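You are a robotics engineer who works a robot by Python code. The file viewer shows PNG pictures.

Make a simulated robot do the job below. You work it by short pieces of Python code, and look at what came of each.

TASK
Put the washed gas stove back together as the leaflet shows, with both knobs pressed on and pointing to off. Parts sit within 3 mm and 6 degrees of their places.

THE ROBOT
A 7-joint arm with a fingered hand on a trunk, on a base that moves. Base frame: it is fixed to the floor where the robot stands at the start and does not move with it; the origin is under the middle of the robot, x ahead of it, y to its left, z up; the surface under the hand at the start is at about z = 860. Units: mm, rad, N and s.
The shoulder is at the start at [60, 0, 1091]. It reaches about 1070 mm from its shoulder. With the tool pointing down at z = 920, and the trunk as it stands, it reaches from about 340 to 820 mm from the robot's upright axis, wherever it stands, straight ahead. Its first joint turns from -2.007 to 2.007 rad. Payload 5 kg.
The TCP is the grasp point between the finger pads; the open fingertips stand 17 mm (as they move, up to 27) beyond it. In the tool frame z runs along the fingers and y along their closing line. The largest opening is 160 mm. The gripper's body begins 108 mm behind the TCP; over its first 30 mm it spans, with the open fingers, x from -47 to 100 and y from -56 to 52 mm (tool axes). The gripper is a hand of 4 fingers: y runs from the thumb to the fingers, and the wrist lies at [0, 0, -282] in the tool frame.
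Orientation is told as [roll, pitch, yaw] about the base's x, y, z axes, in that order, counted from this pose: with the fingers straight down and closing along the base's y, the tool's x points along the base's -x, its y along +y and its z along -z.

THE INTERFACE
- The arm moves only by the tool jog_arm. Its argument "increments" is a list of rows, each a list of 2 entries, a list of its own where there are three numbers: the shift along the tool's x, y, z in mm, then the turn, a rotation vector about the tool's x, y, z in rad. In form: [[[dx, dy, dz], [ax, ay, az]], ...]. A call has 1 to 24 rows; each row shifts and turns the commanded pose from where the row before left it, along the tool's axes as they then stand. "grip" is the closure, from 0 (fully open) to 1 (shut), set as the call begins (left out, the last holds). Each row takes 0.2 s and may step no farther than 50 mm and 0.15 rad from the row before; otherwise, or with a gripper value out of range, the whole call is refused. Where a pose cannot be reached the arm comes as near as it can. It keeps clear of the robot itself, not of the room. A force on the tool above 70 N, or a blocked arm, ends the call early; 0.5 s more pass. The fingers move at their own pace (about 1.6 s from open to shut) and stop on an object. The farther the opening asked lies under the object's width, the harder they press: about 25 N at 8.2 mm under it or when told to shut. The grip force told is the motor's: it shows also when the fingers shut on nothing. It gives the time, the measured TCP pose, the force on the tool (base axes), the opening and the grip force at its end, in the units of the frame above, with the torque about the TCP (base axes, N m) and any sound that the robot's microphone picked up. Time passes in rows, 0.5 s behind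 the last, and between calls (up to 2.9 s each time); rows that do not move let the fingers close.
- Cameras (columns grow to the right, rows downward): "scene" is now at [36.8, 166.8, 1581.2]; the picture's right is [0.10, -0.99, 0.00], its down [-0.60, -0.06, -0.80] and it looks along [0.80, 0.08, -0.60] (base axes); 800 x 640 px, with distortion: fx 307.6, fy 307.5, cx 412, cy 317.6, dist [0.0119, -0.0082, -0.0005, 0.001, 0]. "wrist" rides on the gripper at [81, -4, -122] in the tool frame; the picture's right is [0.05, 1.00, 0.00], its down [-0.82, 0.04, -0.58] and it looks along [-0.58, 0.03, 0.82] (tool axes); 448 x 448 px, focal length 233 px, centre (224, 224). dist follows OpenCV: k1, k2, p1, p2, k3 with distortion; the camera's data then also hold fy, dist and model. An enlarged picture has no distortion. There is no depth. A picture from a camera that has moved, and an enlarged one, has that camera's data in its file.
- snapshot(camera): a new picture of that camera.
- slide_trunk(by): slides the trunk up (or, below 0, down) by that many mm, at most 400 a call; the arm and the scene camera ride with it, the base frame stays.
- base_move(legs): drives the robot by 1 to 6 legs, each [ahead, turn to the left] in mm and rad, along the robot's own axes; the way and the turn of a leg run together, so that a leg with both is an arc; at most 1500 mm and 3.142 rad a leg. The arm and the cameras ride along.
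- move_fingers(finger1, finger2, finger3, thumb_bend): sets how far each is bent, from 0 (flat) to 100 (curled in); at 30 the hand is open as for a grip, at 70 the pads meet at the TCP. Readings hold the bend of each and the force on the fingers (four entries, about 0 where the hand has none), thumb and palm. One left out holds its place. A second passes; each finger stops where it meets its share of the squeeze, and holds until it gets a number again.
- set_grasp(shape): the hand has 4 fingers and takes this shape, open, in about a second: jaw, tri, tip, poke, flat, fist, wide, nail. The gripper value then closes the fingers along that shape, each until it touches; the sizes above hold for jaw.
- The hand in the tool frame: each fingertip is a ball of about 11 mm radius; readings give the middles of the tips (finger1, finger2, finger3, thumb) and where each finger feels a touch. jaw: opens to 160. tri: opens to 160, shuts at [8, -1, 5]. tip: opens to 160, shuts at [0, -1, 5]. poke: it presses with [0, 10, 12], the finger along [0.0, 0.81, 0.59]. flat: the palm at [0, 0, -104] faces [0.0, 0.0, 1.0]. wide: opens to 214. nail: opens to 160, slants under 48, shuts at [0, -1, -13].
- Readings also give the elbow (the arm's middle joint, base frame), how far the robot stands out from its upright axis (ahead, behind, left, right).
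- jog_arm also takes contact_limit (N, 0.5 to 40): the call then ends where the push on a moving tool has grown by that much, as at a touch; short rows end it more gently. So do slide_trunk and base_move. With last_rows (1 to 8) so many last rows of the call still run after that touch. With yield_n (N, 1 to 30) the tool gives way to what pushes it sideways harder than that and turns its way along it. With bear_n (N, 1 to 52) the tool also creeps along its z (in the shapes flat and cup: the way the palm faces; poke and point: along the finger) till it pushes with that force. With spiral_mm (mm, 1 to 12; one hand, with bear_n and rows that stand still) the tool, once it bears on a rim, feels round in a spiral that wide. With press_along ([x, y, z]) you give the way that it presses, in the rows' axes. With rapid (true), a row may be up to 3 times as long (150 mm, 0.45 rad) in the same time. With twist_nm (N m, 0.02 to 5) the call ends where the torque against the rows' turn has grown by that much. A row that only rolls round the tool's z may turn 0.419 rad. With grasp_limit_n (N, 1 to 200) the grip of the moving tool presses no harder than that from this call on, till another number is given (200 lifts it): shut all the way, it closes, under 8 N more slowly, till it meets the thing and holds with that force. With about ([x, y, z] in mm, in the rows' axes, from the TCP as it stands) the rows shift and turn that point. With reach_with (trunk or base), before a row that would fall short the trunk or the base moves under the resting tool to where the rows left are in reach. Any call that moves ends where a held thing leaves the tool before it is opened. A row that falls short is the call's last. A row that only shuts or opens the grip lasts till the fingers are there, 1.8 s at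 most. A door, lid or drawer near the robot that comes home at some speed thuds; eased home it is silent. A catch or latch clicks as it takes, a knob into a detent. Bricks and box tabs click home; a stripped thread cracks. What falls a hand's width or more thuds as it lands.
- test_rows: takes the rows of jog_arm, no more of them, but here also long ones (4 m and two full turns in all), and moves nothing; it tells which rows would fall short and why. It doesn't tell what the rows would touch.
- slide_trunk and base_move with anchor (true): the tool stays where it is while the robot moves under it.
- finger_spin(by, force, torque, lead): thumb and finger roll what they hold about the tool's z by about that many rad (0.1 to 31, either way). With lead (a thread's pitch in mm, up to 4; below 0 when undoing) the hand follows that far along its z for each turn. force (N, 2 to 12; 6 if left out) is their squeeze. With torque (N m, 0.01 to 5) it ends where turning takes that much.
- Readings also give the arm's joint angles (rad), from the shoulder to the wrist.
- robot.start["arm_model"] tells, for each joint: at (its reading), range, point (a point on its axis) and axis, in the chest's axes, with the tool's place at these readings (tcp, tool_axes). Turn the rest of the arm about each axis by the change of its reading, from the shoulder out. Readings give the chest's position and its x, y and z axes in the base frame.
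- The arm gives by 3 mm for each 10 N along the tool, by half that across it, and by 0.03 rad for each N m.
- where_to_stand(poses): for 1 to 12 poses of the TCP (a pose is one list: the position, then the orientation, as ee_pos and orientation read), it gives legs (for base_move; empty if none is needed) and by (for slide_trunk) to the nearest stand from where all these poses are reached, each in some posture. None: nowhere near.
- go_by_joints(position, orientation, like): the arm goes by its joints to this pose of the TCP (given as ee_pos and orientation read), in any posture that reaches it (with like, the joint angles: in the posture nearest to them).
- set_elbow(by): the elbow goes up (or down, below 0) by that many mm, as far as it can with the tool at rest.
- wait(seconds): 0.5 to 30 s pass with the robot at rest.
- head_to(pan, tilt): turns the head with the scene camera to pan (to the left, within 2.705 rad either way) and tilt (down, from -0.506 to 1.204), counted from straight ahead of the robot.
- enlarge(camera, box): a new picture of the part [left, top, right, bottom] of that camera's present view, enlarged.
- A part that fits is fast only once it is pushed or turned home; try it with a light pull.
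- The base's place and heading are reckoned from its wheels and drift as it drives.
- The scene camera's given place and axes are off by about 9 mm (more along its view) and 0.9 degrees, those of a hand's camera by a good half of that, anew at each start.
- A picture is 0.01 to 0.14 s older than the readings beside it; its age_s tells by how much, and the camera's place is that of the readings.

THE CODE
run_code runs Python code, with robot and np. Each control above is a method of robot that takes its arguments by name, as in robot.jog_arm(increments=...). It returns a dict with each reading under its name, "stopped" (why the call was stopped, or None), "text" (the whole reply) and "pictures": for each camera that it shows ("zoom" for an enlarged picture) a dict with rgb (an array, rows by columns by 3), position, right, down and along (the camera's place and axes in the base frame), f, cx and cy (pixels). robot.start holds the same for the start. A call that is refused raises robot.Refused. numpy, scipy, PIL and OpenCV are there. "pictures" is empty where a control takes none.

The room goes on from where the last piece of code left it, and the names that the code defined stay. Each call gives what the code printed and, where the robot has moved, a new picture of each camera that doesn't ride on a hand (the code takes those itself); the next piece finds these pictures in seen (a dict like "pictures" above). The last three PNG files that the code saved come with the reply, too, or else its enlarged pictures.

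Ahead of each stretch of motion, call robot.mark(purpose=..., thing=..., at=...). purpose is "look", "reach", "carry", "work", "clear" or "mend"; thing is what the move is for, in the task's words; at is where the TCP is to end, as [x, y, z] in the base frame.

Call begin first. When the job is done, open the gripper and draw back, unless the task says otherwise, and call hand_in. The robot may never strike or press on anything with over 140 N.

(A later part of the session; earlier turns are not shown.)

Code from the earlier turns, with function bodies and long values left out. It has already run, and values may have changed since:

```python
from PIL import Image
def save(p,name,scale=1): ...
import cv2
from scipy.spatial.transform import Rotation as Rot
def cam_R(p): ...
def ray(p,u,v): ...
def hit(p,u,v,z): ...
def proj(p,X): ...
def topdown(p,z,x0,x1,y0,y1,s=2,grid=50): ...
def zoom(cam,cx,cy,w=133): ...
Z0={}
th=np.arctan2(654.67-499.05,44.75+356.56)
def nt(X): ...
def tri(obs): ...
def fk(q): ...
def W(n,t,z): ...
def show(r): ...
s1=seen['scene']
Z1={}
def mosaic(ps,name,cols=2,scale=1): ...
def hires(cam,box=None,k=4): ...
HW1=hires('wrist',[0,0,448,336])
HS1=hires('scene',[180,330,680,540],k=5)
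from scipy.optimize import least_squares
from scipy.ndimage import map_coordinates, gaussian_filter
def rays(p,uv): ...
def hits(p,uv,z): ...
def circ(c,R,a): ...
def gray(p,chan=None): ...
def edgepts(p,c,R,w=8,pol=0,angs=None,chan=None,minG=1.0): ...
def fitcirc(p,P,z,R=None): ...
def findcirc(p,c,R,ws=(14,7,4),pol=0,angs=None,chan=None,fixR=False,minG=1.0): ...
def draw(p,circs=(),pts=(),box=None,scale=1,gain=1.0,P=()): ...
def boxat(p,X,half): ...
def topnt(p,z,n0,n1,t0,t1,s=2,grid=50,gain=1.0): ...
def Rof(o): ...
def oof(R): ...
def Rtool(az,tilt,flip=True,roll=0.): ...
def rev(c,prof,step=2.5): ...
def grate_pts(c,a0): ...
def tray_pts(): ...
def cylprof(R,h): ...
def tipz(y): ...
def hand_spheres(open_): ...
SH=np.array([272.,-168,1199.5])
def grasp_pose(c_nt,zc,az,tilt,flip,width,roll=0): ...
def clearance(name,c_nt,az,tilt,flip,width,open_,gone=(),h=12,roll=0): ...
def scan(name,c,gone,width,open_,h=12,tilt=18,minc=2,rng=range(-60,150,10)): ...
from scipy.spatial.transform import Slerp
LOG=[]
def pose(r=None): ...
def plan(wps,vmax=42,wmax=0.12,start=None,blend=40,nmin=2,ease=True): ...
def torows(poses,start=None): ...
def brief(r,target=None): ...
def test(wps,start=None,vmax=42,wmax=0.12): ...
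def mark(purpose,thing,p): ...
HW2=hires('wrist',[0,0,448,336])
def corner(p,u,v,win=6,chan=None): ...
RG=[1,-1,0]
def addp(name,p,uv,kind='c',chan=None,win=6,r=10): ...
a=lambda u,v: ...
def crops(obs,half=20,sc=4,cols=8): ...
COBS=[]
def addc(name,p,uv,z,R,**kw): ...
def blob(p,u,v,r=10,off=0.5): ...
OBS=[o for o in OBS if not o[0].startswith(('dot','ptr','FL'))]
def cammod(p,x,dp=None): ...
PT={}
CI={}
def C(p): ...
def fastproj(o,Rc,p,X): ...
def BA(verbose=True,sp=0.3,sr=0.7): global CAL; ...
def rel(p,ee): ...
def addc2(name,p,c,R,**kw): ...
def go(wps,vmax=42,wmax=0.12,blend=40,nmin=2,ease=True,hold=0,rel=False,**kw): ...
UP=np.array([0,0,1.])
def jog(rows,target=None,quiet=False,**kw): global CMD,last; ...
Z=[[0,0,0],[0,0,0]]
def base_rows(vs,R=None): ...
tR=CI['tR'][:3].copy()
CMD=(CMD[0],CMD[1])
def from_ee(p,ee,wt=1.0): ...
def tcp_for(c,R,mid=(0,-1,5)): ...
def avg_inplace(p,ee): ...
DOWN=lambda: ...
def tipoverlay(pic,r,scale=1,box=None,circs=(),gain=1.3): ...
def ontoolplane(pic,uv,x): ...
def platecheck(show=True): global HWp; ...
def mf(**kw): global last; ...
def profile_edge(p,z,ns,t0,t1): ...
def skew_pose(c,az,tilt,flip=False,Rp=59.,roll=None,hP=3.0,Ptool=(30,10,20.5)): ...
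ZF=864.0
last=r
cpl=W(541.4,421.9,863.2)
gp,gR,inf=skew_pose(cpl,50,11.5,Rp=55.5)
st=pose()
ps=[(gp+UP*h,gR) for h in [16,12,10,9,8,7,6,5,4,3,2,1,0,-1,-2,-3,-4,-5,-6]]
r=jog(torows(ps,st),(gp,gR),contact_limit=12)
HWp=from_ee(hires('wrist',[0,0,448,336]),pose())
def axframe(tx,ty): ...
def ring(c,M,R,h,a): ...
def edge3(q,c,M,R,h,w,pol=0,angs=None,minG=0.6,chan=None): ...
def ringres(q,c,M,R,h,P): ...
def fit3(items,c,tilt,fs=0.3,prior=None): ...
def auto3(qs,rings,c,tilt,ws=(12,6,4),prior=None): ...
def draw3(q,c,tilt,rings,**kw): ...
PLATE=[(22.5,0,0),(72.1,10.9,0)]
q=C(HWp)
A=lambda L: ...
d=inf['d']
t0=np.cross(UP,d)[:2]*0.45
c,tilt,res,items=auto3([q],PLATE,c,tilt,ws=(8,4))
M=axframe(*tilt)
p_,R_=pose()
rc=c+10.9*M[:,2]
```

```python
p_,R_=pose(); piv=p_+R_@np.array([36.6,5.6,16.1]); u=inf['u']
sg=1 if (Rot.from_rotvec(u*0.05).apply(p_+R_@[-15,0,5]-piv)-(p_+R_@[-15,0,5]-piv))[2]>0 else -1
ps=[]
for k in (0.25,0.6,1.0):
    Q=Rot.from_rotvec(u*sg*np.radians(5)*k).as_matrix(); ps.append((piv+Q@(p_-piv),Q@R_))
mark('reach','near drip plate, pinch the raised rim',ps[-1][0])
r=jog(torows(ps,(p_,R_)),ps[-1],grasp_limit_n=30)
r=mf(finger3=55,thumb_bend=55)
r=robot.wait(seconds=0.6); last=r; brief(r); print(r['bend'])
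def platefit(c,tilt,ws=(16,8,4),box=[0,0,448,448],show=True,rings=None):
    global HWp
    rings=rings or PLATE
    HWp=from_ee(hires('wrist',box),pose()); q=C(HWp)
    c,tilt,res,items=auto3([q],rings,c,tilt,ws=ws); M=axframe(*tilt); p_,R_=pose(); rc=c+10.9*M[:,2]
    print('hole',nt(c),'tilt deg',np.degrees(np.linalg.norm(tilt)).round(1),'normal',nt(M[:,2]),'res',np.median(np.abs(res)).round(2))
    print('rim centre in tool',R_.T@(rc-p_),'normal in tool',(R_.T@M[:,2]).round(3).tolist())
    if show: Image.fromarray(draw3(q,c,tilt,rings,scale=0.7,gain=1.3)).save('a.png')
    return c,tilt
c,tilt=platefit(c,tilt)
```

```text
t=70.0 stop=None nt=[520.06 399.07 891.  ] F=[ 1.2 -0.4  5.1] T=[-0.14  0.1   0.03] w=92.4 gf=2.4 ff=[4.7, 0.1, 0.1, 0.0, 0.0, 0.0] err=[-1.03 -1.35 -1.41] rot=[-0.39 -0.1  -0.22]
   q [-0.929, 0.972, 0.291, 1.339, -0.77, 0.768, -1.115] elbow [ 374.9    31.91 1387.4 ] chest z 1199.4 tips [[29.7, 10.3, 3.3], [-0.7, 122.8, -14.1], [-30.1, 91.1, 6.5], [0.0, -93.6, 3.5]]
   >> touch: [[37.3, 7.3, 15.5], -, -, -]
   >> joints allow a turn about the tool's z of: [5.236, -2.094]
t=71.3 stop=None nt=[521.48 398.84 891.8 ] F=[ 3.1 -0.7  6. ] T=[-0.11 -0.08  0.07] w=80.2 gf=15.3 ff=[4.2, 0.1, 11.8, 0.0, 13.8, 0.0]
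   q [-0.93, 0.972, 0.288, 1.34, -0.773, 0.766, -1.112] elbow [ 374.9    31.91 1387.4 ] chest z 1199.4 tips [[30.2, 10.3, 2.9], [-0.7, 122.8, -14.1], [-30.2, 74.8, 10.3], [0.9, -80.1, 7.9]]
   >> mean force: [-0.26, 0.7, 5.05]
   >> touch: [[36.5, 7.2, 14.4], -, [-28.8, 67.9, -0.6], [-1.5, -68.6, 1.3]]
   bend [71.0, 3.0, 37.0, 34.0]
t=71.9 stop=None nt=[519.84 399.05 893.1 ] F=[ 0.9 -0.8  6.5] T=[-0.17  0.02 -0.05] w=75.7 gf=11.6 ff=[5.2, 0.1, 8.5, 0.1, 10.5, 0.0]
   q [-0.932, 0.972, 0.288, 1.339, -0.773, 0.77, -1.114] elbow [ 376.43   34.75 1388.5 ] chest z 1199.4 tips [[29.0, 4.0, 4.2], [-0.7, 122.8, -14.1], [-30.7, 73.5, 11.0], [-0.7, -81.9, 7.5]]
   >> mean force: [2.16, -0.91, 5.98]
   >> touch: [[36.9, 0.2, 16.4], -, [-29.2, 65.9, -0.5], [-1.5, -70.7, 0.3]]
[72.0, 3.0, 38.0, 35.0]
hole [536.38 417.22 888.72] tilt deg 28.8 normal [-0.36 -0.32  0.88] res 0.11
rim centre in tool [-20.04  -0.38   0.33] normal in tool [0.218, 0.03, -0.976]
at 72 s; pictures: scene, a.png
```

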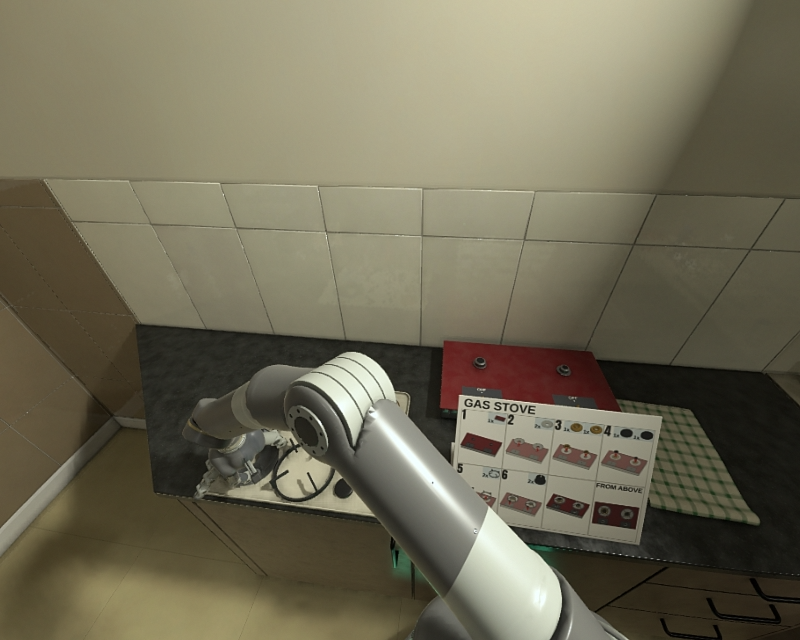

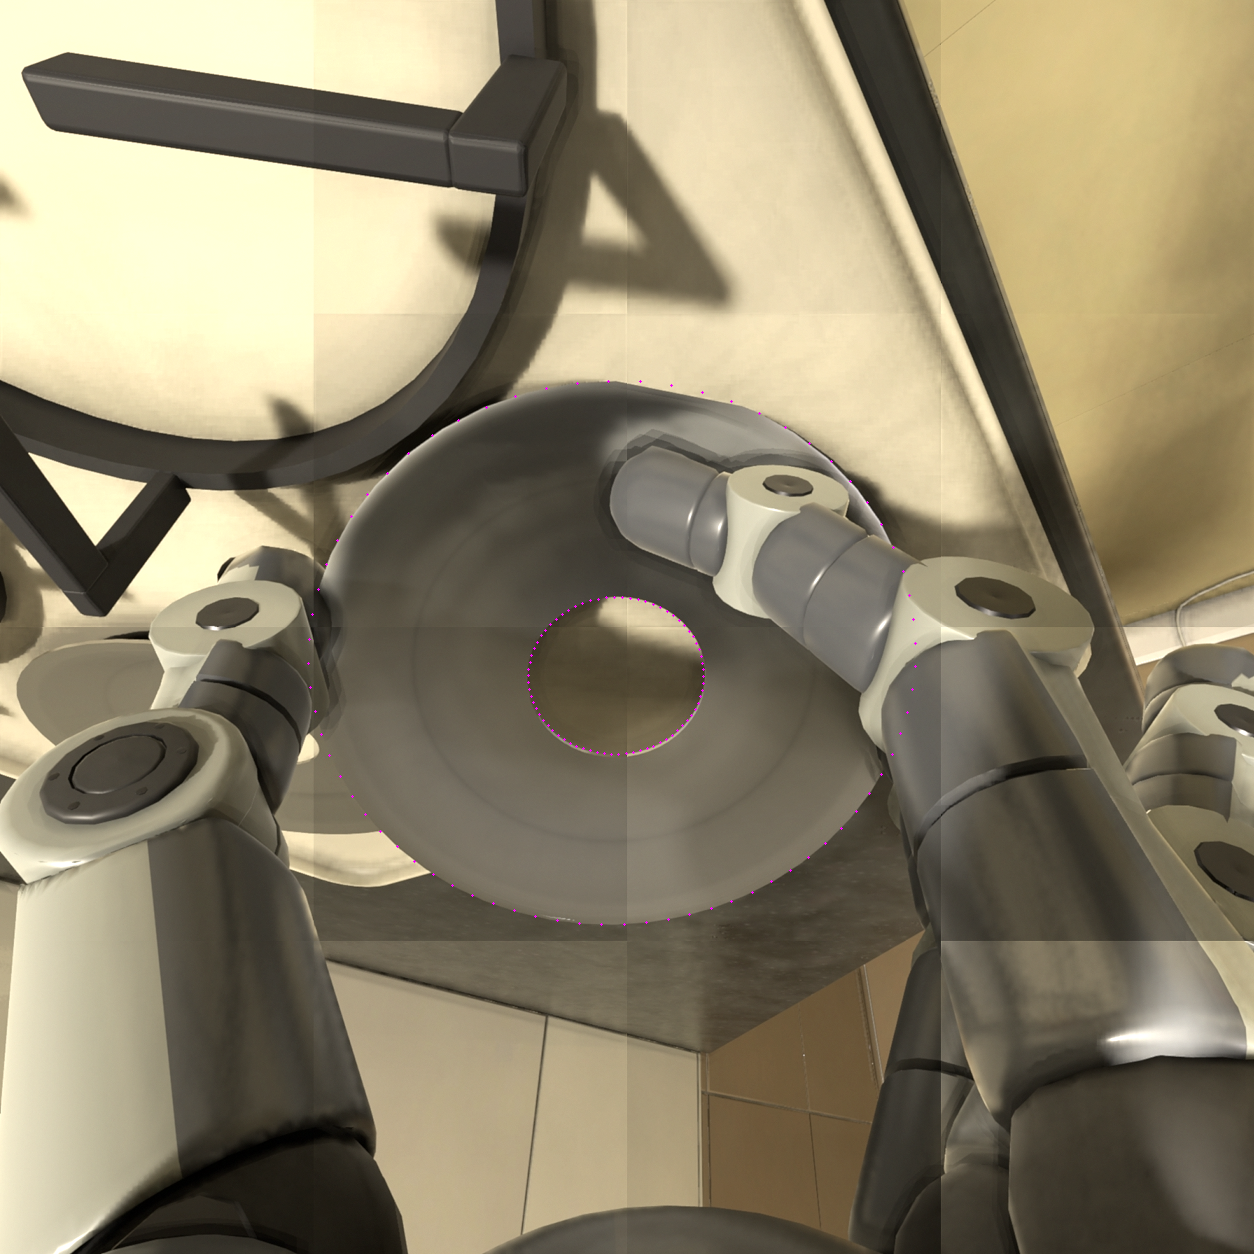

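```python
mark('carry','drip plate to the right burner',[tR[0],tR[1],950])
p0=pose()[0]
r=jog(base_rows([UP*2,UP*3,UP*4,UP*6,UP*8,UP*8,UP*6,UP*3])+[Z]*3)
c,tilt=platefit(c+pose()[0]-p0,tilt,ws=(25,12,6,4)); print(last['bend'])
```

```text
t=74.3 stop=None nt=[519.2  400.15 929.8 ] F=[-0.5  0.4 -1.2] T=[0.   0.02 0.  ] w=80.0 gf=8.1 ff=[0.3, 0.1, 8.1, 0.1, 8.0, 0.0]
   q [-0.92, 0.911, 0.307, 1.347, -0.764, 0.824, -1.152] elbow [ 370.02   22.65 1407.5 ] chest z 1199.4 tips [[30.1, 9.3, 4.9], [-0.7, 122.8, -14.1], [-30.2, 73.5, 10.5], [-0.6, -80.7, 5.9]]
   >> mean force: [-0.13, -0.04, -0.52]
   >> touch: [-, -, [-28.8, 67.2, -1.2], [-2.0, -69.6, 0.1]]
   >> joints allow a turn about the tool's z of: [5.411, -1.92]
hole [535.29 418.7  926.06] tilt deg 30.2 normal [-0.38 -0.33  0.86] res 0.11
rim centre in tool [-19.95   0.32  -0.23] normal in tool [0.241, 0.044, -0.97]
[71.0, 3.0, 38.0, 36.0]
at 74 s; pictures: scene, a.png
```

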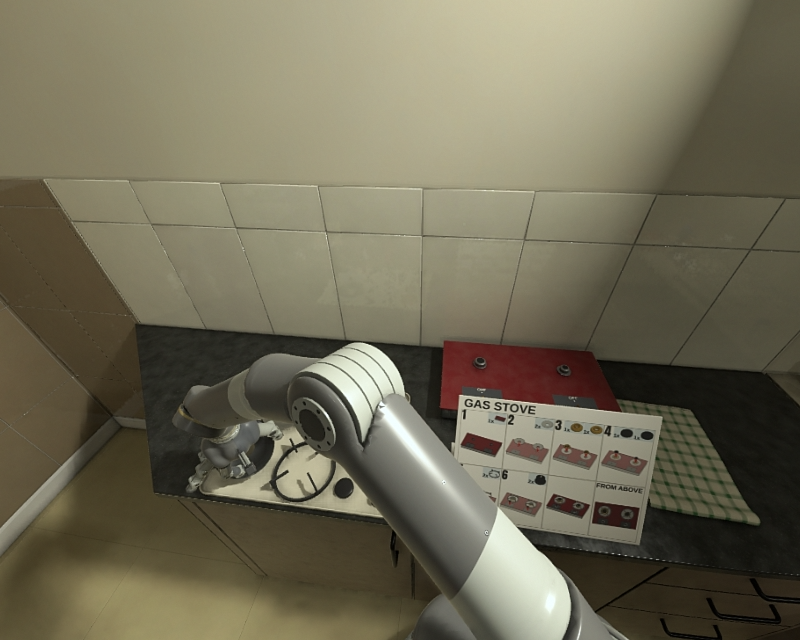

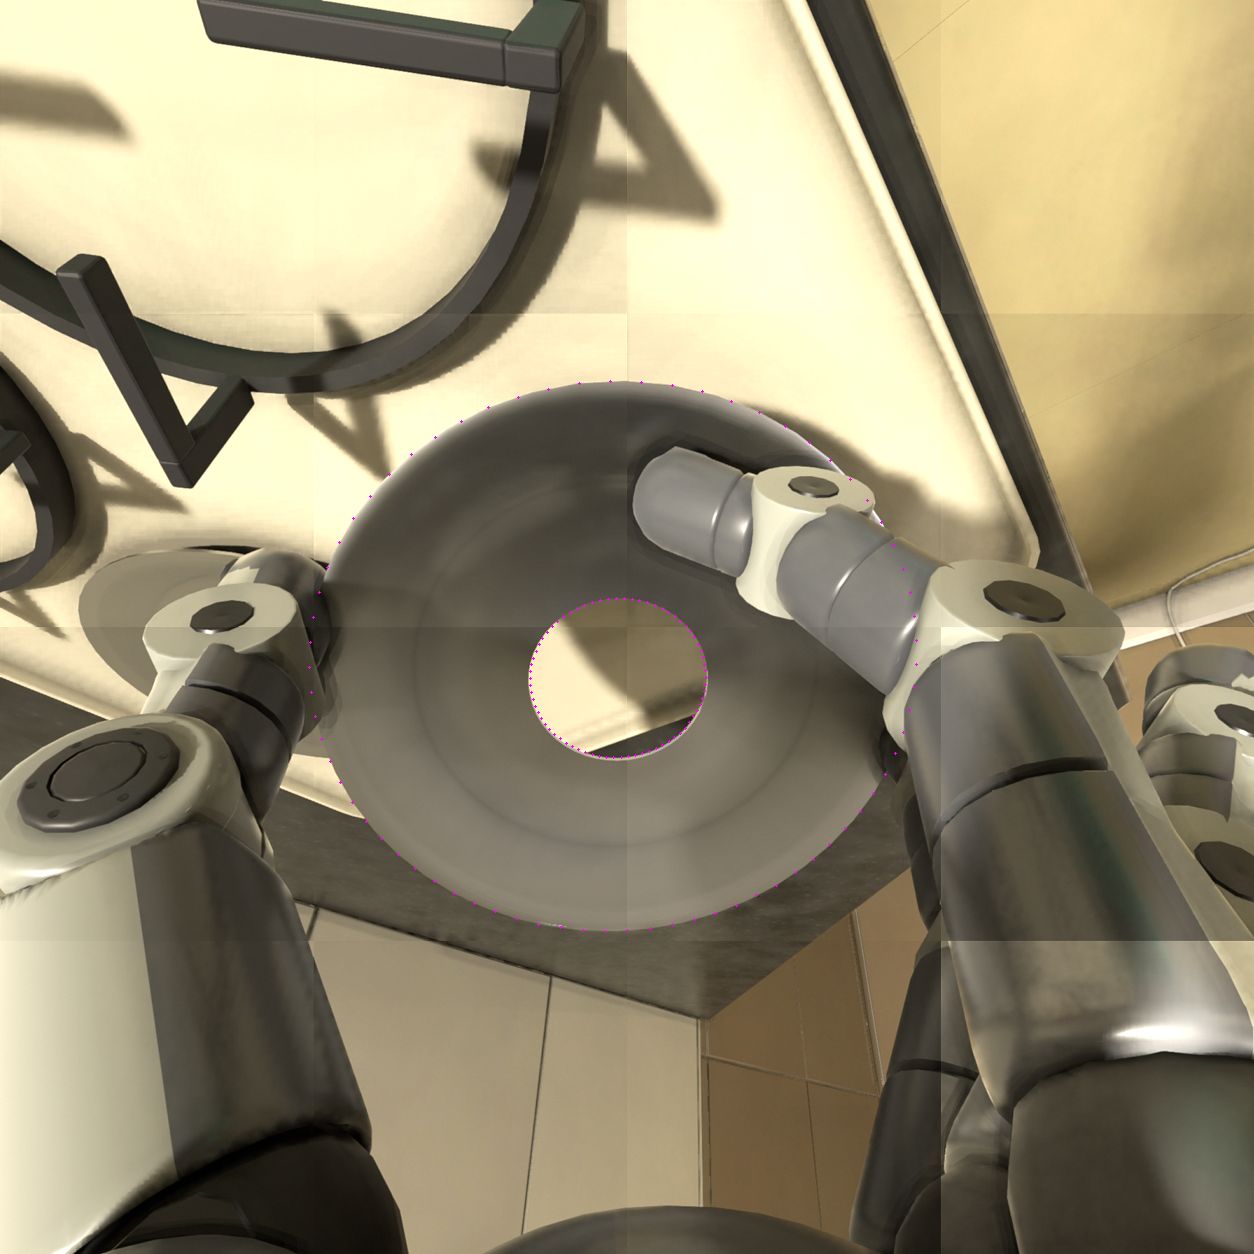

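```python
def inhand(c,tilt):
    p_,R_=pose(); return R_.T@(c-p_),R_.T@axframe(*tilt)[:,2]
HC,HN=inhand(c,tilt); print(HC,HN)
def level_R(nt_,az):
    """tool orientation that brings tool-frame normal nt_ upright, tool x heading along az (deg from N)"""
    nz=np.array(nt_)/np.linalg.norm(nt_); ex=np.array([1.,0,0])-nz*nz[0]; ex/=np.linalg.norm(ex); B=np.c_[ex,np.cross(nz,ex),nz]
    a_=np.radians(az)+th; E=np.array([np.cos(a_),np.sin(a_),0]); return np.c_[E,np.cross(UP,E),UP]@B.T
def spinR(xaz,tiltaz,tilt):
    """tool x heading xaz, leaning by tilt toward tiltaz"""
    a_=np.radians(tiltaz)+th; e=np.array([np.cos(a_),np.sin(a_),0])
    return Rot.from_rotvec(np.cross(e,UP)*np.radians(tilt)).as_matrix()@Rtool(xaz,0,True)
print(np.degrees(Rot.from_matrix(spinR(230,50,16.5)@pose()[1].T).magnitude()))
wps=[(W(560,370,1010),spinR(205,50,16)),(W(740,170,1045),spinR(140,38,15)),(W(895,-90,1045),spinR(78,35,14))]
Rp=level_R(HN,30); pp=np.array([tR[0],tR[1],930])-Rp@HC; print(nt(pp),np.linalg.norm(pp-282*Rp[:,2]-SH))
test(wps+[(pp+UP*70,Rp),(pp,Rp)])
ps=plan(wps,42,0.135,start=CMD,blend=120); print(len(ps))
```

```text
[-22.58  -0.16  10.34] [ 0.24  0.04 -0.97]
2.133125106482222
[ 943.58 -460.28  945.48] 722.849593131288
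every row is in reach
fingertips at the last pose, as now bent (base frame): [[1072.0, -71.0, 949.0], [1138.0, -169.0, 965.0], [1086.0, -157.0, 932.0], [984.0, -36.0, 936.0]]
22
at 74 s; pictures: scene
```

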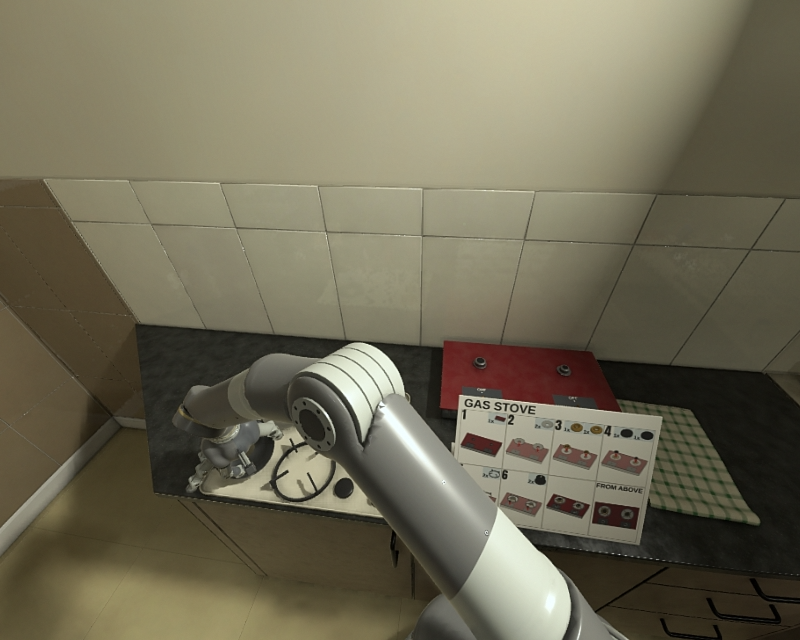

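```python
print('wall',nt(hit(C(HS1),600*2,33*2,860)),nt(hit(C(HS1),1200*2,82*2,860)))
mark('carry','drip plate to the right burner',pp)
wps=[(W(560,370,1010),spinR(205,50,16)),(W(730,170,1045),spinR(140,38,15)),(W(868,-130,1045),spinR(75,35,14))]
r=go(wps,42,0.135,blend=120)
p_,R_=pose(); nrm=R_@HN; t0=np.cross(UP,nrm); t0=t0[:2]/np.linalg.norm(t0)*np.arccos(nrm[2]/np.linalg.norm(nrm))
c,tilt=platefit(p_+R_@HC,t0,ws=(16,8,4)); HW11=HWp; HW11raw=robot.snapshot(camera='wrist')['pictures']['wrist']
```

```text
wall [1065.77  100.18  860.  ] [1077.92 -795.55  860.  ]
t=79.2 stop=None nt=[ 871.08 -128.75 1041.1 ] F=[-0.8 -0.6 -1.5] T=[ 0.05  0.02 -0.01] w=79.9 gf=8.1 ff=[0.0, 0.0, 7.8, 0.0, 7.8, 0.0] err=[ 3.08  1.25 -3.9 ] rot=[-0.17  0.26  0.44]
   q [-0.164, 0.667, -0.098, 1.431, -0.031, 0.988, -0.012] elbow [ 459.26 -201.37 1480.9 ] chest z 1199.4 tips [[30.1, 9.3, 4.9], [-0.7, 122.8, -14.1], [-30.2, 73.5, 10.5], [-0.6, -80.7, 5.9]]
   >> touch: [-, -, [-29.2, 66.5, -0.9], [-0.5, -69.9, -0.3]]
   >> joints allow a turn about the tool's z of: [4.363, -3.491]
hole [ 867.65 -148.86 1027.07] tilt deg 7.0 normal [-0.09  0.08  0.99] res 0.24
rim centre in tool [-19.99   0.34  -0.41] normal in tool [0.237, 0.041, -0.971]
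at 79 s; pictures: scene, a.png
```

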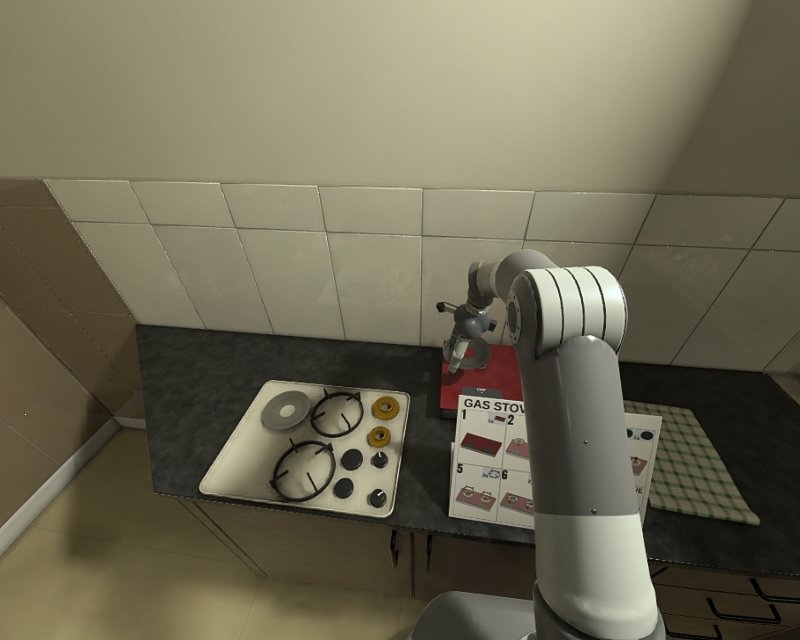

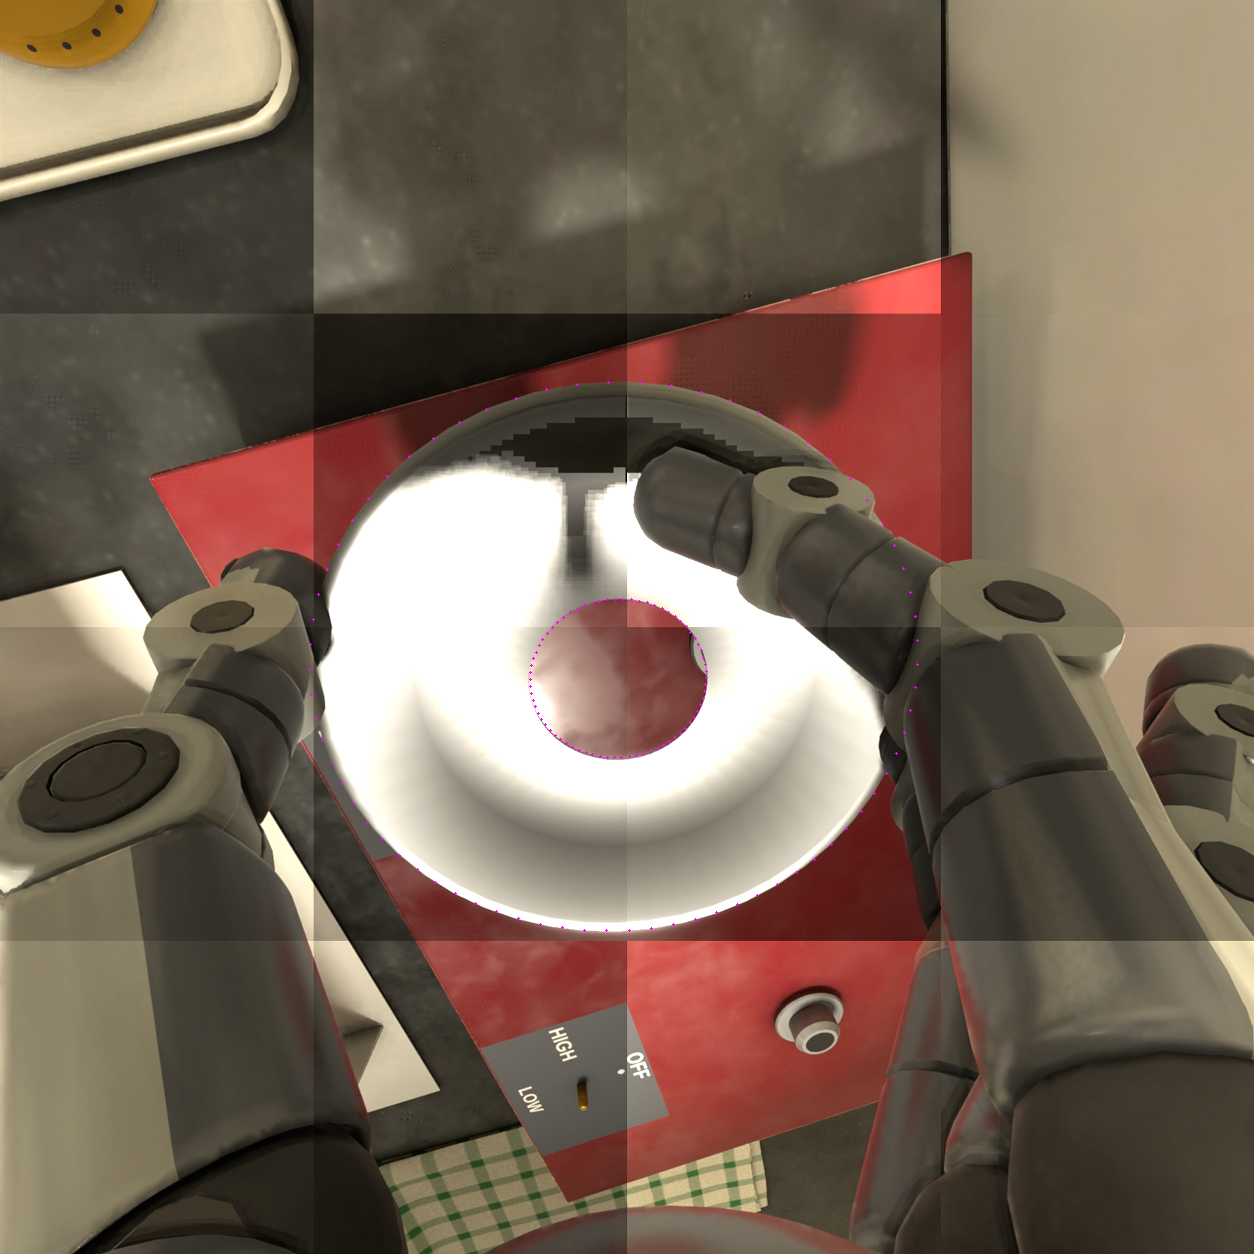

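```python
def both(pic,raw,ee):
    q=dict(pic); q.update({k:raw[k] for k in('position','right','down','along')}); return from_ee(q,ee,0.5)
HW11=both(HW11,HW11raw,pose()); b=lambda u,v:(u/.7,v/.7)
n0=len(OBS)
addp('BL',HW11,b(971,252),'c',RG); addp('leafback',HW11,b(122,570),'c'); addp('pRbl',HW11,b(627,1003),'m'); addp('pRbr',HW11,b(669,1114),'c',RG); addp('dotR',HW11,b(621,1071),'b')
OBS.pop(n0+2)
f=findcirc(C(HW11),hit(C(HW11),*b(820,1042),946.4),8.8,ws=(6,4,3),pol=1); COBS.append(('tR',HW11,f['P'])); print(nt(f['c']),f['R'],f['rms'])
mosaic(crops(OBS[n0:]),'b.png',8)
ZPRI={'p2h':(864.6,1.0)}
BA(sp=0.55,sr=0.8)
```

```text
[ 930.07 -471.12  946.4 ] 8.70463050200181 0.044541206987390426
cost 21.9 scene [-7.53  2.76  4.96  4.29 -0.47 -7.1 ] +- [1.38 1.56 1.23 1.32 1.43 1.15]
wrist [-0.53 -5.04 -0.82 -2.77  2.96 -2.68] +- [0.49 0.73 0.98 0.93 0.99 1.09] stand0 [-2.71 -3.12  9.2 ]
BL [1028.8   -75.19  928.67] +- [0.75 0.63 1.28] [0.6, 0.4, 0.4, 0.1]
dotL [ 802.81 -203.69  928.72] +- [0.53 0.5  1.26] [0.3, 0.2, 0.3, 0.1]
dotR [ 808.17 -474.12  928.7 ] +- [0.67 0.68 1.28] [0.2, 0.1, 0.1]
leafback [ 664.89 -120.62  862.8 ] +- [0.49 0.46 1.29] [0.3, 0.2, 0.3, 0.2]
pLbl [ 819.46 -143.23  928.7 ] +- [0.57 0.51 1.27] [0.5, 0.2, 0.4, 0.2]
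pLbr [ 821.77 -263.21  928.7 ] +- [0.66 0.6  1.28] [0.2, 0.2]
pRbl [ 824.65 -413.57  928.71] +- [0.74 0.67 1.28] [0.2, 0.2]
pRbr [ 827.07 -533.74  928.7 ] +- [0.77 0.78 1.28] [0.3, 0.2, 0.1]
ptr1 [587.95  71.42 886.8 ] +- [0.44 0.53 1.18] [0.5, 0.5, 0.1, 0.1]
ptr2 [491.14  47.87 886.79] +- [0.48 0.58 1.2 ] [0.1, 0.1]
p1h [700.95 395.85 864.83] 22.49 +- [0.66 0.78 0.98] [0.2, 0.2, 0.2]
p2h [531.54 423.72 864.83] 22.48 +- [0.6  0.77 0.96] [0.2, 0.2, 0.2, 0.4, 0.6]
p2h_b [531.36 422.14 864.81] 22.3 +- [0.71 1.06 1.  ] [0.5, 0.4]
p2o [531.45 423.38 875.65] 72.04 +- [0.6  0.77 1.01] [0.2, 0.2, 0.3, 0.3]
p2o_b [531.14 421.8  875.65] 71.66 +- [0.73 1.14 1.03] [0.3]
tL [ 922.87 -201.28  947.87] 12.9 +- [0.62 0.56 1.27] [0.1, 0.1, 0.1, 0.2]
tR [ 928.16 -471.65  947.8 ] 8.78 +- [0.75 0.73 1.26] [0.1, 0.1, 0.1, 0.1]
views [0.56 0.45 0.73 0.41 0.29 0.21]
at 79 s; pictures: b.png
```

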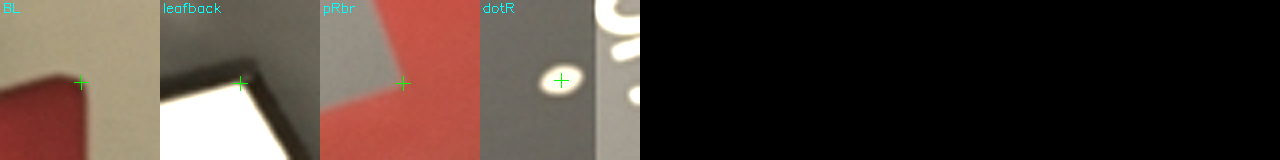

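```python
tL=CI['tL'][:3].copy(); tR=CI['tR'][:3].copy(); ZS=PT['dotL'][2]
def lathe_view(p,c,Rm=28,h0=-3,h1=26,s=18):
    """resample the plane through the axis that faces the camera's side: columns = radius, rows = height"""
    q=C(p); v=q['position']-c; v[2]=0; v/=np.linalg.norm(v); 
    rr,hh=np.meshgrid(np.arange(-Rm,Rm,1/s),np.arange(h1,h0,-1/s))
    e=np.cross(UP,v); X=np.array([c[0],c[1],0])+rr.ravel()[:,None]*e+hh.ravel()[:,None]*UP+UP*c[2]
    uv=(proj(q,X)-.5).reshape(rr.shape+(2,)).astype(np.float32)
    return np.clip(cv2.remap(p['rgb'],uv[...,0],uv[...,1],cv2.INTER_CUBIC)*1.5,0,255).astype(np.uint8)
def scanrings(p,c,Rs,hs,angs=np.arange(0,360,3)):
    q=C(p); g=gray(p); a_=np.radians(angs); out=np.zeros((len(hs),len(Rs)))
    for i,h in enumerate(hs):
        for j,R_ in enumerate(Rs):
            u1=proj(q,circ([c[0],c[1],c[2]+h],R_+0.3,a_))-.5; u0=proj(q,circ([c[0],c[1],c[2]+h],R_-0.3,a_))-.5
            out[i,j]=np.mean(np.sqrt(np.abs(map_coordinates(g,[u1[:,1],u1[:,0]],order=1)-map_coordinates(g,[u0[:,1],u0[:,0]],order=1))))
    return out
def peaks(p,c,Rs,hs,n=7):
    o=scanrings(p,c,Rs,hs); from scipy.ndimage import maximum_filter
    m=(o==maximum_filter(o,5)); I,J=np.nonzero(m); k=np.argsort(-o[I,J])[:n]
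    return [(round(float(Rs[J[i]]),1),round(float(hs[I[i]]),1),round(float(o[I[i],J[i]]),1)) for i in k]
def local(p,name):
    P=[o for o in COBS if o[0]==name and o[1] is p][0][2]; c,_,_=fitcirc(C(p),P,CI[name][2]); c[2]=ZS; return c
Rs=np.arange(8,26,0.2); hs=np.arange(-1,21,0.25); ims=[]
for nm,p in (('tL',Z0['stem']),('tL',HW2),('tL',HW1),('tR',HW11),('tR',HW1),('tR',Z1['sr'])):
    c_=local(p,nm); pk=peaks(p,c_,Rs,hs); print(nm,pk)
    u_=proj(C(p),c_+UP*8)[0]; h=np.linalg.norm(proj(C(p),c_+UP*8+C(p)['right']*30)[0]-u_)
    ims.append(draw(C(p),box=[u_[0]-h,u_[1]-h,u_[0]+h,u_[1]+h],scale=240/h,gain=1.5,circs=[(c_+UP*hh,R_) for R_,hh,_ in pk[:4]]))
mosaic(ims,'a.png',3)
```

```text
tL [(13.0, 19.2, 5.1), (17.8, 15.8, 4.3), (22.0, 3.8, 3.8), (15.0, 19.0, 3.5), (14.0, 18.0, 3.3), (18.0, 0.5, 2.9), (16.0, -1.0, 2.8)]
tL [(12.8, 19.2, 4.8), (17.8, 15.5, 3.8), (18.4, 16.5, 3.7), (22.0, 3.8, 3.4), (15.0, 19.2, 3.1), (24.6, 6.5, 2.8), (19.0, 0.8, 2.6)]
tL [(12.8, 19.2, 3.9), (17.2, 14.2, 3.2), (18.2, 15.8, 3.1), (14.0, 20.8, 2.9), (22.2, 3.8, 2.9), (15.0, 19.2, 2.7), (24.4, 6.8, 2.6)]
tR [(8.8, 19.0, 5.8), (9.6, 20.0, 4.6), (11.0, 19.0, 4.3), (14.0, 16.0, 4.2), (21.8, 3.8, 4.1), (10.0, 18.2, 3.8), (21.0, 5.0, 3.3)]
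tR [(8.8, 19.0, 3.9), (22.2, 4.0, 3.1), (9.8, 20.8, 3.1), (13.2, 14.5, 2.9), (14.0, 15.8, 2.9), (18.2, 9.8, 2.2), (19.6, 0.2, 2.1)]
tR [(9.0, 19.2, 4.1), (22.0, 3.8, 3.4), (9.8, 20.2, 3.1), (14.0, 16.0, 3.0), (13.4, 15.0, 3.0), (11.0, 19.0, 2.5), (21.2, 5.2, 2.3)]
at 79 s; pictures: a.png
```

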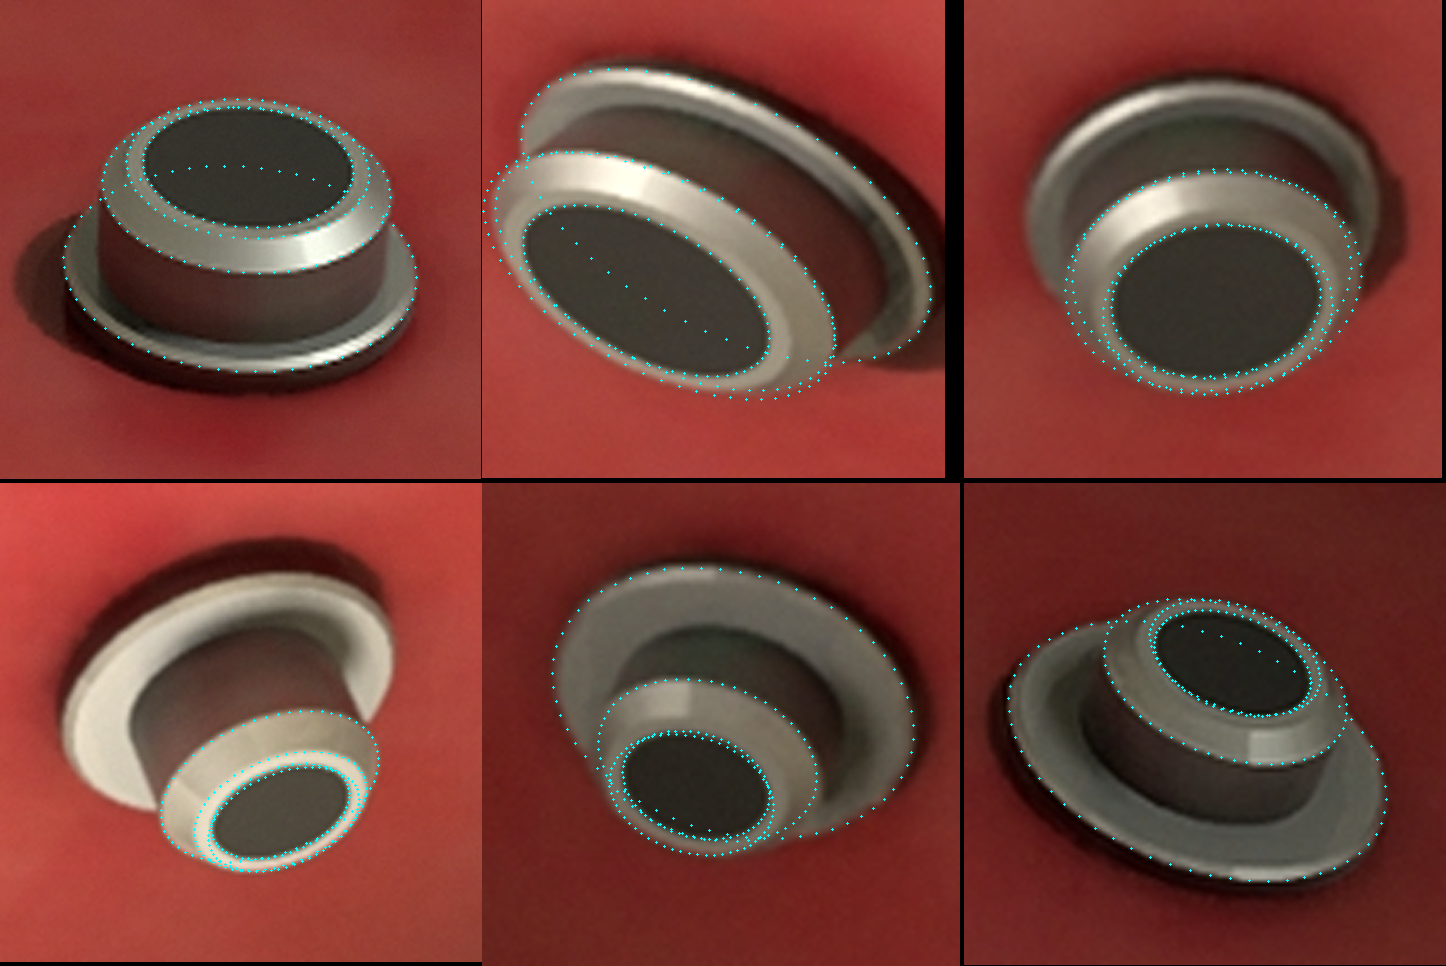

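```python
def cmd_for_hand(): pass
def refit_hand(ws=(10,6,4),box=[112,112,336,336],rings=None,HC_=None,HN_=None):
    """fit the held part in the tool frame (no pose noise)"""
    global HWp
    pic=hires('wrist',box); HWp=from_ee(pic,pose()); p_,R_=pose(); nrm=R_@(HN if HN_ is None else HN_)
    t0=np.cross(UP,nrm); t0=t0[:2]/max(1e-9,np.linalg.norm(t0))*np.arccos(np.clip(nrm[2]/np.linalg.norm(nrm),-1,1))
    c,tilt,res,items=auto3([C(HWp)],rings or PLATE,p_+R_@(HC if HC_ is None else HC_),t0,ws=ws)
    return c,tilt,res
q=C(from_ee(HW11,pose())); c,tilt,res,items=auto3([q],PLATE,c,tilt,ws=(14,8,4)); HC,HN=inhand(c,tilt); print(HC,HN)
Rp=level_R(HN,30); pp=np.array([tR[0],tR[1],ZS])-Rp@HC
mark('carry','drip plate to the right burner',pp+UP*9)
r=go([(pp+W(-15,60,90),Rp),(pp+UP*60,Rp),(pp+UP*26,Rp)],36,0.12,blend=60)
c,tilt,res=refit_hand(box=[0,112,448,336]); HC,HN=inhand(c,tilt); print(HC,HN,nt(c),np.degrees(tilt),np.median(np.abs(res)))
TUBE=lambda c_,R_:[(c_*[1,1,0]+UP*(ZS+19.1),R_-5.1),(c_*[1,1,0]+UP*(ZS+16),R_),(c_*[1,1,0]+UP*(ZS+3.9),22)]
Image.fromarray(draw(C(HWp),circs=TUBE(tR,14)+[(c,22.5)],box=boxat(C(HWp),c,260),scale=2)).save('a.png')
```

```text
[-22.03  -1.75   8.48] [ 0.24  0.04 -0.97]
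t=82.3 stop=None nt=[ 949.48 -463.97  963.  ] F=[-1.   0.2 -0.9] T=[ 0.   -0.01  0.01] w=79.9 gf=7.7 ff=[0.1, 0.0, 7.8, 0.0, 7.7, 0.1] err=[ 3.84 -0.81 -5.24] rot=[-0.02  0.26  0.28]
   q [0.251, 1.066, -0.251, 0.922, 0.112, 1.192, 0.199] elbow [ 540.83 -340.36 1351.  ] chest z 1199.4 tips [[30.1, 9.3, 4.9], [-0.7, 122.8, -14.1], [-30.2, 73.5, 10.5], [-0.6, -80.7, 5.9]]
   >> touch: [-, -, [-29.6, 67.4, -1.4], [-1.3, -69.6, 0.4]]
   >> joints allow a turn about the tool's z of: [3.142, -3.491]
[-21.76  -1.71   8.03] [ 0.22  0.03 -0.98] [ 932.13 -472.47  950.05] [ 0.51 -0.8 ] 0.2998253221254519
at 82 s; pictures: scene, a.png
```

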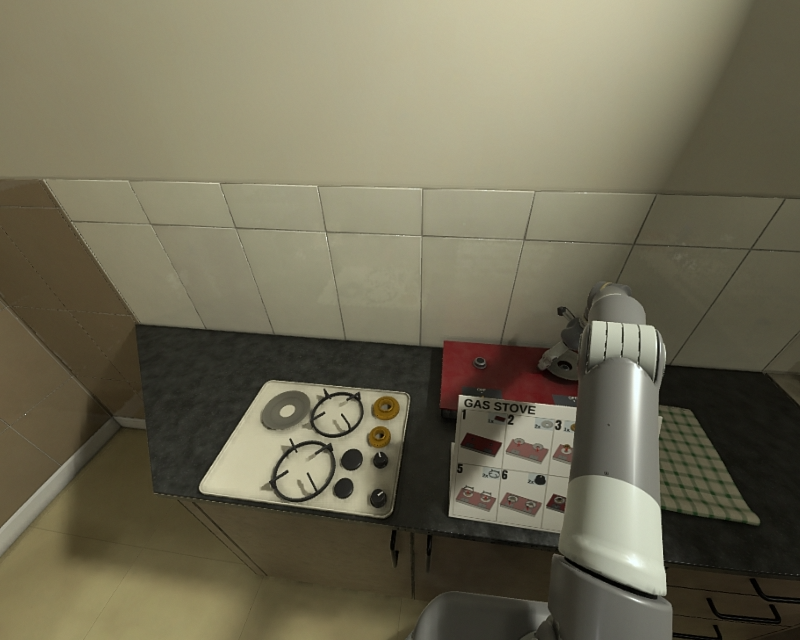

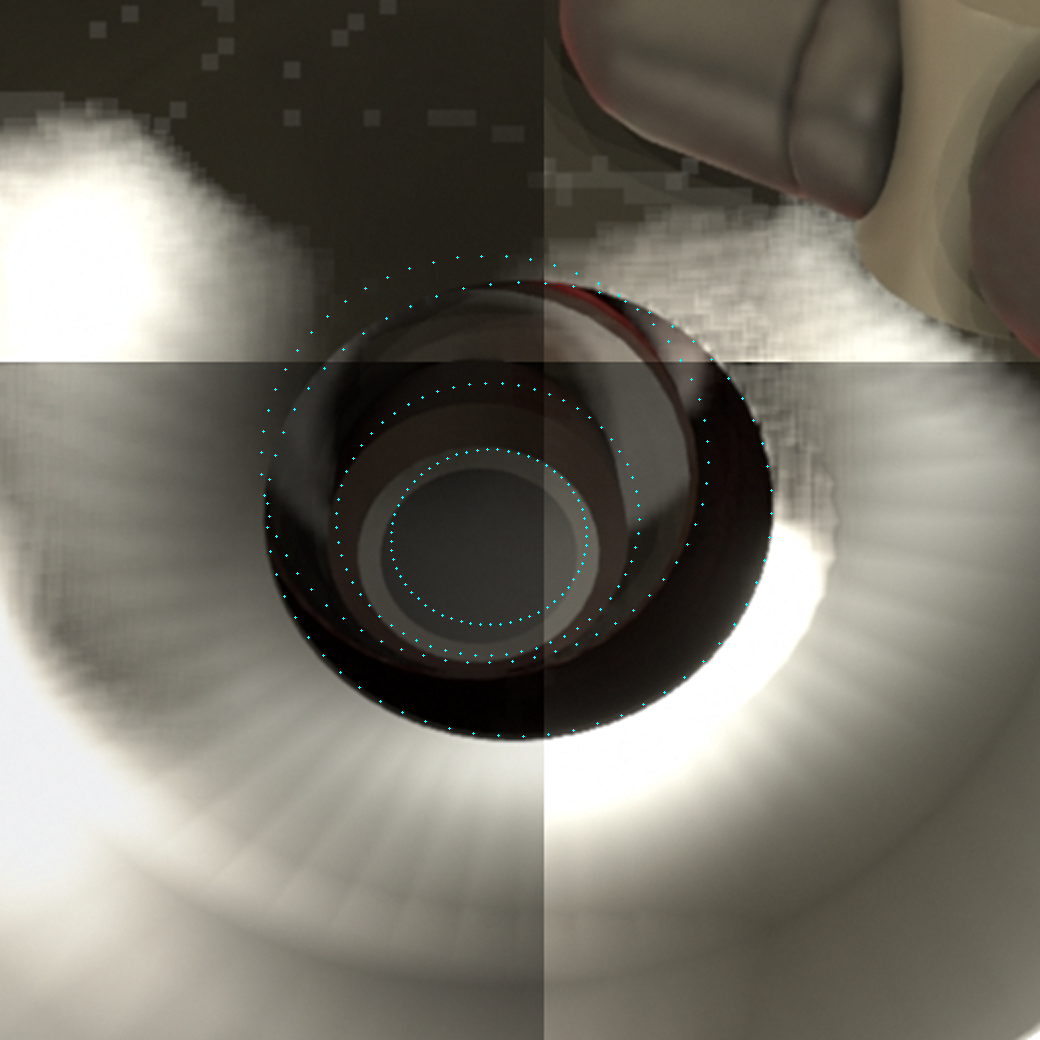

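```python
def jog(rows,target=None,quiet=False,**kw):
    global last,CMD
    r=robot.jog_arm(increments=rows,**kw); last=r; LOG.append({k:v for k,v in r.items() if k!='pictures'})
    p,R=CMD
    for d,a_ in rows: p=p+R@np.array(d); R=R@Rot.from_rotvec(a_).as_matrix()
    m=pose(r)
    if r['stopped'] or 'touch in row' in r['text'] or np.linalg.norm(m[0]-p)>2.5 or 'bear_n' in kw or 'yield_n' in kw: CMD=m
    else: CMD=(0.5*(p+m[0]),Slerp([0,1],Rot.from_matrix([R,m[1]]))(0.5).as_matrix())
    if not quiet: brief(r,target)
    return r
CMD=pose()
def single(X,half,cam='wrist'):
    base=from_ee(dict(f=232.6,cx=224,cy=224),pose()) if cam=='wrist' else dict(s1,cam='scene')
    q=C(base); u_=proj(q,X)[0]; h=half*q['f']/((X-q['position'])@q['along'])
    w_=int(np.clip(2*h if cam=='wrist' else 2.5*h,30,448))
    p=zoom(cam,u_[0],u_[1],w_); p['cam']=cam
    if cam=='wrist': raw=p; p=from_ee(p,pose()); p['raw']={k:raw[k] for k in ('position','right','down','along')}
    return p
def align_plate(t0,Rt,show=True,ws=(16,8,4)):
    p_,R_=pose(); ch=p_+R_@HC; pic=single(ch,34); q=C(pic)
    h=findcirc(q,ch,22.5,ws=(6,4,3)); t=findcirc(q,[t0[0],t0[1],ZS+19.1],Rt-5.15,ws=ws,pol=1,fixR=True,minG=0.3); t2=findcirc(q,t['c'],Rt-5.15,ws=(3,3),pol=1,minG=0.3)
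    print('hole',nt(h['c']),round(h['R'],2),round(h['rms'],2),h['n'],'tube',nt(t2['c']),round(t2['R'],2),round(t2['rms'],2),t2['n'],'offset',nt(t2['c']-h['c'])[:2],'hole above stove',round(ch[2]-ZS,1))
    if show: Image.fromarray(draw(q,circs=[(t2['c']*[1,1,0]+UP*(ZS+3.9),22)],P=[h['P'],t2['P']],scale=2,gain=1.6)).save('a.png')
    off=t2['c']-h['c']; off[2]=0; return off,t2['c']
HC=np.array([-21.9,-1.73,8.35]); HN=np.array([0.235,0.04,-0.971])
off,tc=align_plate(tR+W(-1.5,0,0),14)
```

```text
hole [ 931.81 -472.59  949.7 ] 22.85 0.06 87 tube [ 926.05 -471.87  947.82] 8.96 0.01 90 offset [-5.76  0.72] hole above stove 21.0
at 82 s; pictures: a.png
```

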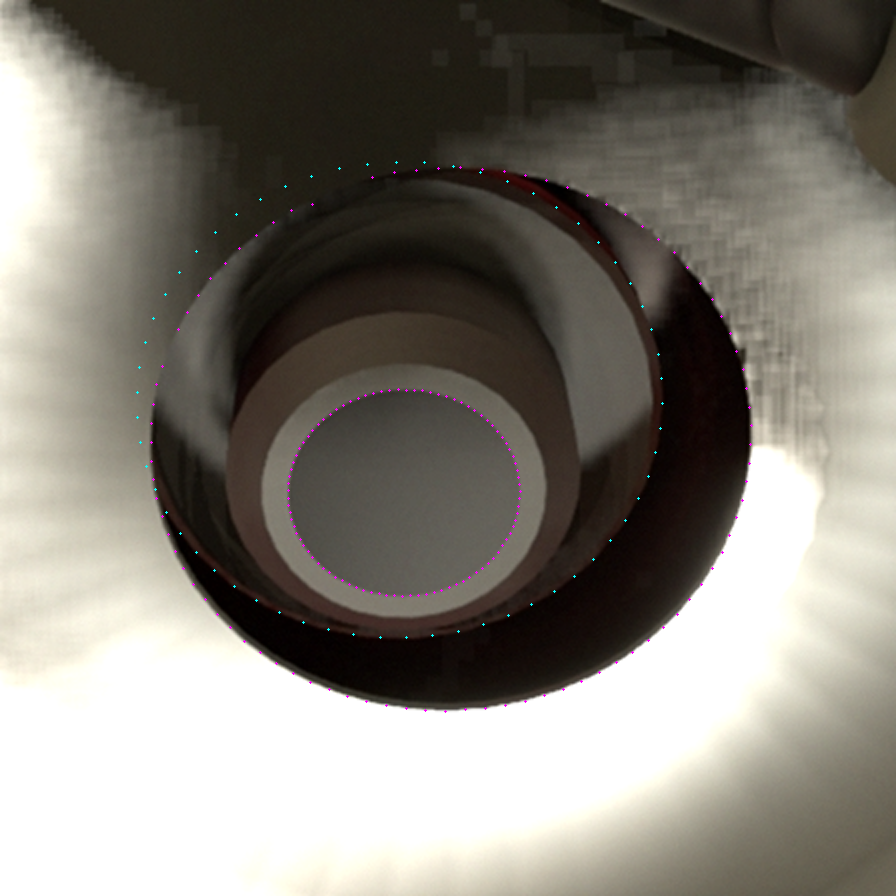

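```python
r=jog(base_rows([off*0.6-UP*1,off*0.4-UP*3,-UP*3,-UP*2]+[-UP*1]*9),contact_limit=2.0)
off,tc=align_plate(tc,14.15)
```

```text
t=84.6 stop=stopped in row 9: the force on the tool changed by as much as was asked; the commanded pose now lies on the row's line, as far along as the tool got nt=[ 944.77 -462.57  954.  ] F=[-0.8 -0.2  0.9] T=[-0.09 -0.07 -0.05] w=79.9 gf=9.0 ff=[0.1, 0.0, 9.3, 0.0, 7.9, 0.1]
   q [0.246, 1.056, -0.246, 0.97, 0.127, 1.145, 0.204] elbow [ 537.69 -335.17 1356.1 ] chest z 1199.4 tips [[30.1, 9.3, 4.9], [-0.7, 122.8, -14.1], [-30.2, 73.5, 10.5], [-0.6, -80.7, 5.9]]
   >> touch: [-, -, [-30.6, 69.3, 1.8], [-1.2, -69.9, 0.6]]
   >> joints allow a turn about the tool's z of: [3.142, -3.665]
   >> stopped in row 9: the force on the tool changed by as much as was asked; the commanded pose now lies on the row's line, as far along as the tool got
hole [ 927.17 -471.3   940.65] 22.83 0.05 90 tube [ 926.73 -472.89  947.82] 9.0 0.01 90 offset [-0.45 -1.59] hole above stove 11.9
at 85 s; pictures: scene, a.png
```

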